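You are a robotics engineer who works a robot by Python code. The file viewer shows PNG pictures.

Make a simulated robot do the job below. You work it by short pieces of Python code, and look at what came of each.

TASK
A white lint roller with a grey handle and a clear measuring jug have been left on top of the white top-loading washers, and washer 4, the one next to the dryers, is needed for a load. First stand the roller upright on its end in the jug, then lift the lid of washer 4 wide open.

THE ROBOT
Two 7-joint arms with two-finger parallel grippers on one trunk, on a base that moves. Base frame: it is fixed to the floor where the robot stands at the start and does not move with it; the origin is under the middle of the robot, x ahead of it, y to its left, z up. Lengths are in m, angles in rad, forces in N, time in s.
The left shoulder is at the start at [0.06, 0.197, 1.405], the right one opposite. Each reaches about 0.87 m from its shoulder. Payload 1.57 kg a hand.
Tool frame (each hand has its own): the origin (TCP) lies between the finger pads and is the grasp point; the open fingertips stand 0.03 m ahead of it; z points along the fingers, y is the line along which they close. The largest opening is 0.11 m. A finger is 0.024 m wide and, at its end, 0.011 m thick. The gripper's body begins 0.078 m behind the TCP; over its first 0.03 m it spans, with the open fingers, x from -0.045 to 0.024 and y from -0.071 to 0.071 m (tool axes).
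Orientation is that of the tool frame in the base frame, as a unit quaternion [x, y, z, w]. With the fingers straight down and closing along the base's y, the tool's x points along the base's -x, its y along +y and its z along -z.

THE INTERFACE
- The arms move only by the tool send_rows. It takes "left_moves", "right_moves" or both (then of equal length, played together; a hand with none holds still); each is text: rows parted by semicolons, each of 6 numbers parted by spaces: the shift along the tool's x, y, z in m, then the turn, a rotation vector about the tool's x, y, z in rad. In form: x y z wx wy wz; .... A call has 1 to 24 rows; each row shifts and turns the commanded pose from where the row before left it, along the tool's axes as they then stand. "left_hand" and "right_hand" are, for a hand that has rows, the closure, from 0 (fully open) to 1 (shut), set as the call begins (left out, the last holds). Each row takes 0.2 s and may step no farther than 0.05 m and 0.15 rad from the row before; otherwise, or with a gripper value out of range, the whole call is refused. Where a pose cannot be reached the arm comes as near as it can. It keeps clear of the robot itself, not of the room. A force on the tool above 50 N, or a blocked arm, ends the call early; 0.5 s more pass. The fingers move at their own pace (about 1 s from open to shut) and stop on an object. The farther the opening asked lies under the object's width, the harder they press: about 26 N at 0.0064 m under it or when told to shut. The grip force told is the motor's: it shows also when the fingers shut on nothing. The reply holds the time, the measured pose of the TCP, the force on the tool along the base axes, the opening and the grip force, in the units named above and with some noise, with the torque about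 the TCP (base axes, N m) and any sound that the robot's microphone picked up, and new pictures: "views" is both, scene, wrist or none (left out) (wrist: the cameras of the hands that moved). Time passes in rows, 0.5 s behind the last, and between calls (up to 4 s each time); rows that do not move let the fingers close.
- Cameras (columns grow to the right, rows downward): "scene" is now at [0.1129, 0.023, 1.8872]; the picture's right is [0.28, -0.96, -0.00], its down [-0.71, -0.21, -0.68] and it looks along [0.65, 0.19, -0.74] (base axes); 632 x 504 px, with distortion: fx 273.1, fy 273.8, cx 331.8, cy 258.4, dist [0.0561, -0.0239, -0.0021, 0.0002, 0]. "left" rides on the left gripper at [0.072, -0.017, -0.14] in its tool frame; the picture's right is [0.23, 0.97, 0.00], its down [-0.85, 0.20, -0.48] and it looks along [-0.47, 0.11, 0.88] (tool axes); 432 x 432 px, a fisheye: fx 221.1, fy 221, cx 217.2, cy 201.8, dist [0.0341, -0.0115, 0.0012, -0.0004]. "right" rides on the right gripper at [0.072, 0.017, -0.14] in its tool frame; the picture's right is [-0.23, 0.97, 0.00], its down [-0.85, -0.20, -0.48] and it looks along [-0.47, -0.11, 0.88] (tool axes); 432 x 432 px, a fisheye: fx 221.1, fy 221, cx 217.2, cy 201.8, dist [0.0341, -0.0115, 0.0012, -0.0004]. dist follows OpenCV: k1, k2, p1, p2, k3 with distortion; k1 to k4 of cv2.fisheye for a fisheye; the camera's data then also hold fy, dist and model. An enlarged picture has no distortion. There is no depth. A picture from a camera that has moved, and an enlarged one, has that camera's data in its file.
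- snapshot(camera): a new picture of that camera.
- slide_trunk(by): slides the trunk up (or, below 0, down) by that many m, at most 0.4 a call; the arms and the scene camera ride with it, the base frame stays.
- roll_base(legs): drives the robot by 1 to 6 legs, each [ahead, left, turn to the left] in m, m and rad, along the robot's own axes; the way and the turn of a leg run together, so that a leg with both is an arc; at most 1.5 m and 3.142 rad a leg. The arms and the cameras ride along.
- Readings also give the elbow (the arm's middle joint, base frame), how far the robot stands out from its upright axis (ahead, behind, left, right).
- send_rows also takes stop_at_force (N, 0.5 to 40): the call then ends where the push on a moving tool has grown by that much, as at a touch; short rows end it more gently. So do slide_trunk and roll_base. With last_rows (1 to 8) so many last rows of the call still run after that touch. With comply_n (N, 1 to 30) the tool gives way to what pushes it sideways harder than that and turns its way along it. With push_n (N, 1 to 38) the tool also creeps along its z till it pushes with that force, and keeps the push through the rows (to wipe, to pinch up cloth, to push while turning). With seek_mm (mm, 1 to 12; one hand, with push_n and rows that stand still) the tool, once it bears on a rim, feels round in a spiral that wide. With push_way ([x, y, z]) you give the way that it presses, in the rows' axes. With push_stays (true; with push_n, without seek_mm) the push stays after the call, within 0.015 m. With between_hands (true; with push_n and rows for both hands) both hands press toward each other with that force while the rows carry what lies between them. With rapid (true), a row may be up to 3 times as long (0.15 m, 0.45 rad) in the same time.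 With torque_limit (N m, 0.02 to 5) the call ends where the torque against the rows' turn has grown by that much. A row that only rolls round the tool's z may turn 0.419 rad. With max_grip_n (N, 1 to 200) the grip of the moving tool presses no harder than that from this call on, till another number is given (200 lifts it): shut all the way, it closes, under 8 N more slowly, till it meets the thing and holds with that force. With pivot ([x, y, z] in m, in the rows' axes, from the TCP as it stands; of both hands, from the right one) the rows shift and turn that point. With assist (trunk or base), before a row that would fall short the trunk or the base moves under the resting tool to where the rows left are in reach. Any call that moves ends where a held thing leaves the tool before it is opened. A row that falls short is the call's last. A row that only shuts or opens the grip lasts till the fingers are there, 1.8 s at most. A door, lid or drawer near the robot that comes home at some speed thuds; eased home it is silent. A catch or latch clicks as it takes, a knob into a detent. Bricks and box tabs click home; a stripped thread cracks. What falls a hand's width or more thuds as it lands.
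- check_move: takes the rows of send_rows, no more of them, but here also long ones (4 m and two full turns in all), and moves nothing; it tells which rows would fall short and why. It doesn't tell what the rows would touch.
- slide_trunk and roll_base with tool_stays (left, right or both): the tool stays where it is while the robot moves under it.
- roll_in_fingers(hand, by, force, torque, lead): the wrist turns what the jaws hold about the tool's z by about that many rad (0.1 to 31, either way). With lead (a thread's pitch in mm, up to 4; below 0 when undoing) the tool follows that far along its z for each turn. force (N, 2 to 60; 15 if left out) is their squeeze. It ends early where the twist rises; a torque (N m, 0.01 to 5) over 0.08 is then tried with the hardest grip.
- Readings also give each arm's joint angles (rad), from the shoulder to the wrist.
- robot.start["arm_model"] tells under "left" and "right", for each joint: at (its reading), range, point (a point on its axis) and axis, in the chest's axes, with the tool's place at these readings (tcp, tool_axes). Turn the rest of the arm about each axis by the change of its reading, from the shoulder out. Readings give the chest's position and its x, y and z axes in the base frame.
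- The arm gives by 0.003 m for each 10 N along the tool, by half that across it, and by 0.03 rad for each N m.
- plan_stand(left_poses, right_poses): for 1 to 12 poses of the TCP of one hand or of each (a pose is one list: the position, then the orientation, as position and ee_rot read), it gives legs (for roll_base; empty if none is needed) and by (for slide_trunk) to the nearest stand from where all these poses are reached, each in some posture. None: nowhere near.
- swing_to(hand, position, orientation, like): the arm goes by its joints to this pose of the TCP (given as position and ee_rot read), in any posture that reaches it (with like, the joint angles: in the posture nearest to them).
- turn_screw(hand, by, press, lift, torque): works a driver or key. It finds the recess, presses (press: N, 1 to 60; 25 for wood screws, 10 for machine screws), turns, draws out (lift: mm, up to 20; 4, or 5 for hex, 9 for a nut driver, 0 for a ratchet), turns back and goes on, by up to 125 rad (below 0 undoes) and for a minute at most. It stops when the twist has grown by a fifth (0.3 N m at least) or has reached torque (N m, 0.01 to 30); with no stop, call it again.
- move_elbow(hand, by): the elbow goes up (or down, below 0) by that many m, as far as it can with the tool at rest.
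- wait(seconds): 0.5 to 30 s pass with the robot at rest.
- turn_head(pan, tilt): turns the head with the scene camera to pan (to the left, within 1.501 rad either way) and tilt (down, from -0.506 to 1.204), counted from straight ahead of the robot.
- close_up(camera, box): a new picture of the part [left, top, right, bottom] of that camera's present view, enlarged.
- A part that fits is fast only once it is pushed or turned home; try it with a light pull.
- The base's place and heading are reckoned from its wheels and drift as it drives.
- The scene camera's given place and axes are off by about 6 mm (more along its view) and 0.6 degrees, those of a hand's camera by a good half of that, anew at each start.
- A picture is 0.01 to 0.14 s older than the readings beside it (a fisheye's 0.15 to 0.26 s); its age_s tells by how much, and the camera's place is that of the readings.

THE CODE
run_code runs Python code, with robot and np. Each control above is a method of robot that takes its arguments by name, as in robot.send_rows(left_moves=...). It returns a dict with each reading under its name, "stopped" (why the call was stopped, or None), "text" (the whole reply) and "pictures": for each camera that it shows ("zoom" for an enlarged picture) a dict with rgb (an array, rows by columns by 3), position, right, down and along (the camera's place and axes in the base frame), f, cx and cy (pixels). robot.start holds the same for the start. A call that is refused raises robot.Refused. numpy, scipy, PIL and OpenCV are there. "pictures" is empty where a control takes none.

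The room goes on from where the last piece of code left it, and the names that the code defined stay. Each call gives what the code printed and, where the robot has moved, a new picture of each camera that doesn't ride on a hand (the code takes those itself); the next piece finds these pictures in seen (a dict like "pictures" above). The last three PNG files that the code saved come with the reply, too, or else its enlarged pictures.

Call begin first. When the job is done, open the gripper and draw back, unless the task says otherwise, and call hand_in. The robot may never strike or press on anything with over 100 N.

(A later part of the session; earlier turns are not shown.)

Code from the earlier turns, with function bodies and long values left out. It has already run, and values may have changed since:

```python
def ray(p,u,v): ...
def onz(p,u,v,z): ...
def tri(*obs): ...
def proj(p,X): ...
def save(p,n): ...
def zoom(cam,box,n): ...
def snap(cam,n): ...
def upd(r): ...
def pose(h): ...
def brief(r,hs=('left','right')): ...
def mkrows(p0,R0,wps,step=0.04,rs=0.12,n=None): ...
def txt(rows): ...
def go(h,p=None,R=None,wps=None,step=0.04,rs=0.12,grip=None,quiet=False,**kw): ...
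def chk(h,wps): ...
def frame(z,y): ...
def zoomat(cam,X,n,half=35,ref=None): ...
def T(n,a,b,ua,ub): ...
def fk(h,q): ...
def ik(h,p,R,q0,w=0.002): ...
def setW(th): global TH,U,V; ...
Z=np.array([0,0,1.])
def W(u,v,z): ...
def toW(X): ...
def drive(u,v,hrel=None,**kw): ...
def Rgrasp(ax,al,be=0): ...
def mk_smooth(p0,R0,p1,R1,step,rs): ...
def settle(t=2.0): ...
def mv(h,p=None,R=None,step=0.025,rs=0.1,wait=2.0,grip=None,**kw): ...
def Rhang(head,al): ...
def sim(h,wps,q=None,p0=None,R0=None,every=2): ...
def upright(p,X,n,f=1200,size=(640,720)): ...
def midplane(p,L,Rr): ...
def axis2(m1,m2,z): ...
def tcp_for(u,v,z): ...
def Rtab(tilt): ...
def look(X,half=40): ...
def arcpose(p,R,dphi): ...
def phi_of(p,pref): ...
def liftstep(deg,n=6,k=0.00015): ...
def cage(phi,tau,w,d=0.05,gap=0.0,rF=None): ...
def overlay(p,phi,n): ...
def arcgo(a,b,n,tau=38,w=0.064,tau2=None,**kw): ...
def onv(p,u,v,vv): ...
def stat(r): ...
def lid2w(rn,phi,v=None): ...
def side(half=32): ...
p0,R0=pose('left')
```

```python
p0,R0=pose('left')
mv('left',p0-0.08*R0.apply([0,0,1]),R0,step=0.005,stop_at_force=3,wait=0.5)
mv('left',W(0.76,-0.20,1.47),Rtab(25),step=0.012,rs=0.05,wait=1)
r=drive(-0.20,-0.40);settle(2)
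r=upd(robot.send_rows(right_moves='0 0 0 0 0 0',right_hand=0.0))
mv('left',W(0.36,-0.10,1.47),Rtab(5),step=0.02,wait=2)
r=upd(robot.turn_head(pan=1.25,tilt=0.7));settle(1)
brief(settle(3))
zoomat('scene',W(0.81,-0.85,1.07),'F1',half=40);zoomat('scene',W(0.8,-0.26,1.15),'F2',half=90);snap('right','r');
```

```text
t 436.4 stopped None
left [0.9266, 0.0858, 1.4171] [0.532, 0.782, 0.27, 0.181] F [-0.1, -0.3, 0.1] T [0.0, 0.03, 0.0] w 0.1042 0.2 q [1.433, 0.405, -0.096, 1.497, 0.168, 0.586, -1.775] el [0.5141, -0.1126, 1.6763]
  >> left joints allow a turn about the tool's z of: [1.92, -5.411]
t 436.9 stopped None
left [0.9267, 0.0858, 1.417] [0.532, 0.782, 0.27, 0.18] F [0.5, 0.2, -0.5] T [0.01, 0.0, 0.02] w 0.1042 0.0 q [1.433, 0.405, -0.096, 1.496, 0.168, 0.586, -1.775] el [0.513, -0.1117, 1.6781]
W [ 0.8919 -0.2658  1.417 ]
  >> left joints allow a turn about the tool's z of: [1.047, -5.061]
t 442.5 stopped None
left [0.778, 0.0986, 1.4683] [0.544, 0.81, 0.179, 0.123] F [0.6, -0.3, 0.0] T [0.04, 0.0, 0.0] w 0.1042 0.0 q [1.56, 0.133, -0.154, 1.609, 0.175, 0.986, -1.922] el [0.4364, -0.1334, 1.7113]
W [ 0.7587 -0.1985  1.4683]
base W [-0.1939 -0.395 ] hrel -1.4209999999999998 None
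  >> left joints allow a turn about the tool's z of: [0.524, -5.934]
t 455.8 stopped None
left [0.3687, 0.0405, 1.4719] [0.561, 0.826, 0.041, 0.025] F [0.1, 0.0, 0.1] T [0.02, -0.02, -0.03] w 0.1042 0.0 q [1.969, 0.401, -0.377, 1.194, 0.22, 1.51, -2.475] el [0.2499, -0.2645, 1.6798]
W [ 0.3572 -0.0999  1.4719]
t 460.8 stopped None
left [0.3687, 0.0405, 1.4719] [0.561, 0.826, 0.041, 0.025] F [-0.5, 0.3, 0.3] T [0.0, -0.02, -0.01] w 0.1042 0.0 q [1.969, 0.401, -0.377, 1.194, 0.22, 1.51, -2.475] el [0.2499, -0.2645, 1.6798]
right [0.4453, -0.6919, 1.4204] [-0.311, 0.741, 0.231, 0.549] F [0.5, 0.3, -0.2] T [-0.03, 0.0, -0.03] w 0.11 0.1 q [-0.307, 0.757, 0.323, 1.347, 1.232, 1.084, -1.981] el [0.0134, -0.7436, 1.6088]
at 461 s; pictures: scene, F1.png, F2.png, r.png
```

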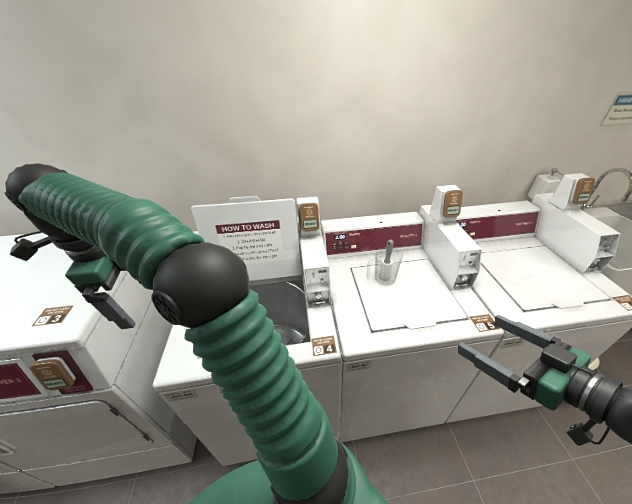

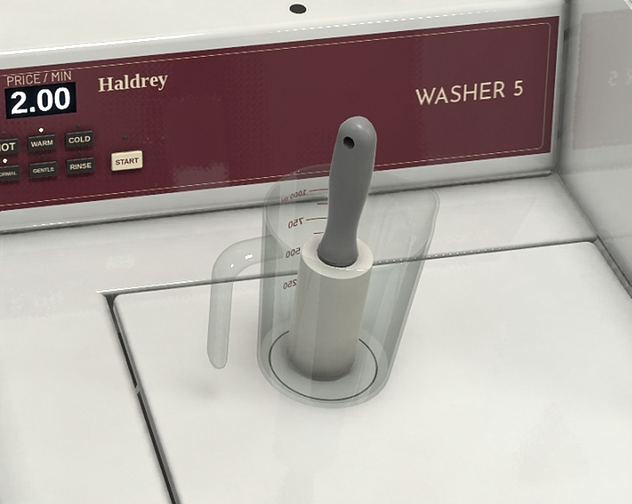

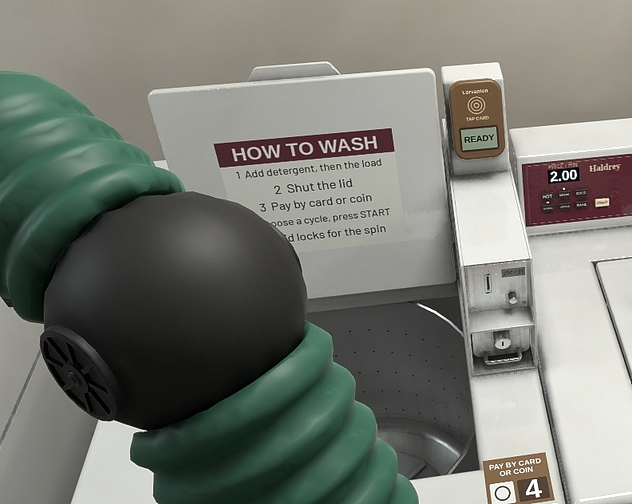

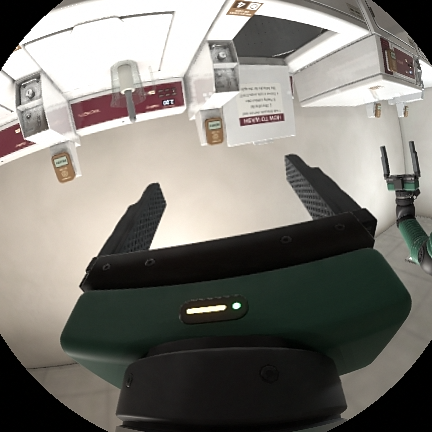

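Request:
hand_in()

```text
Handed in.
```

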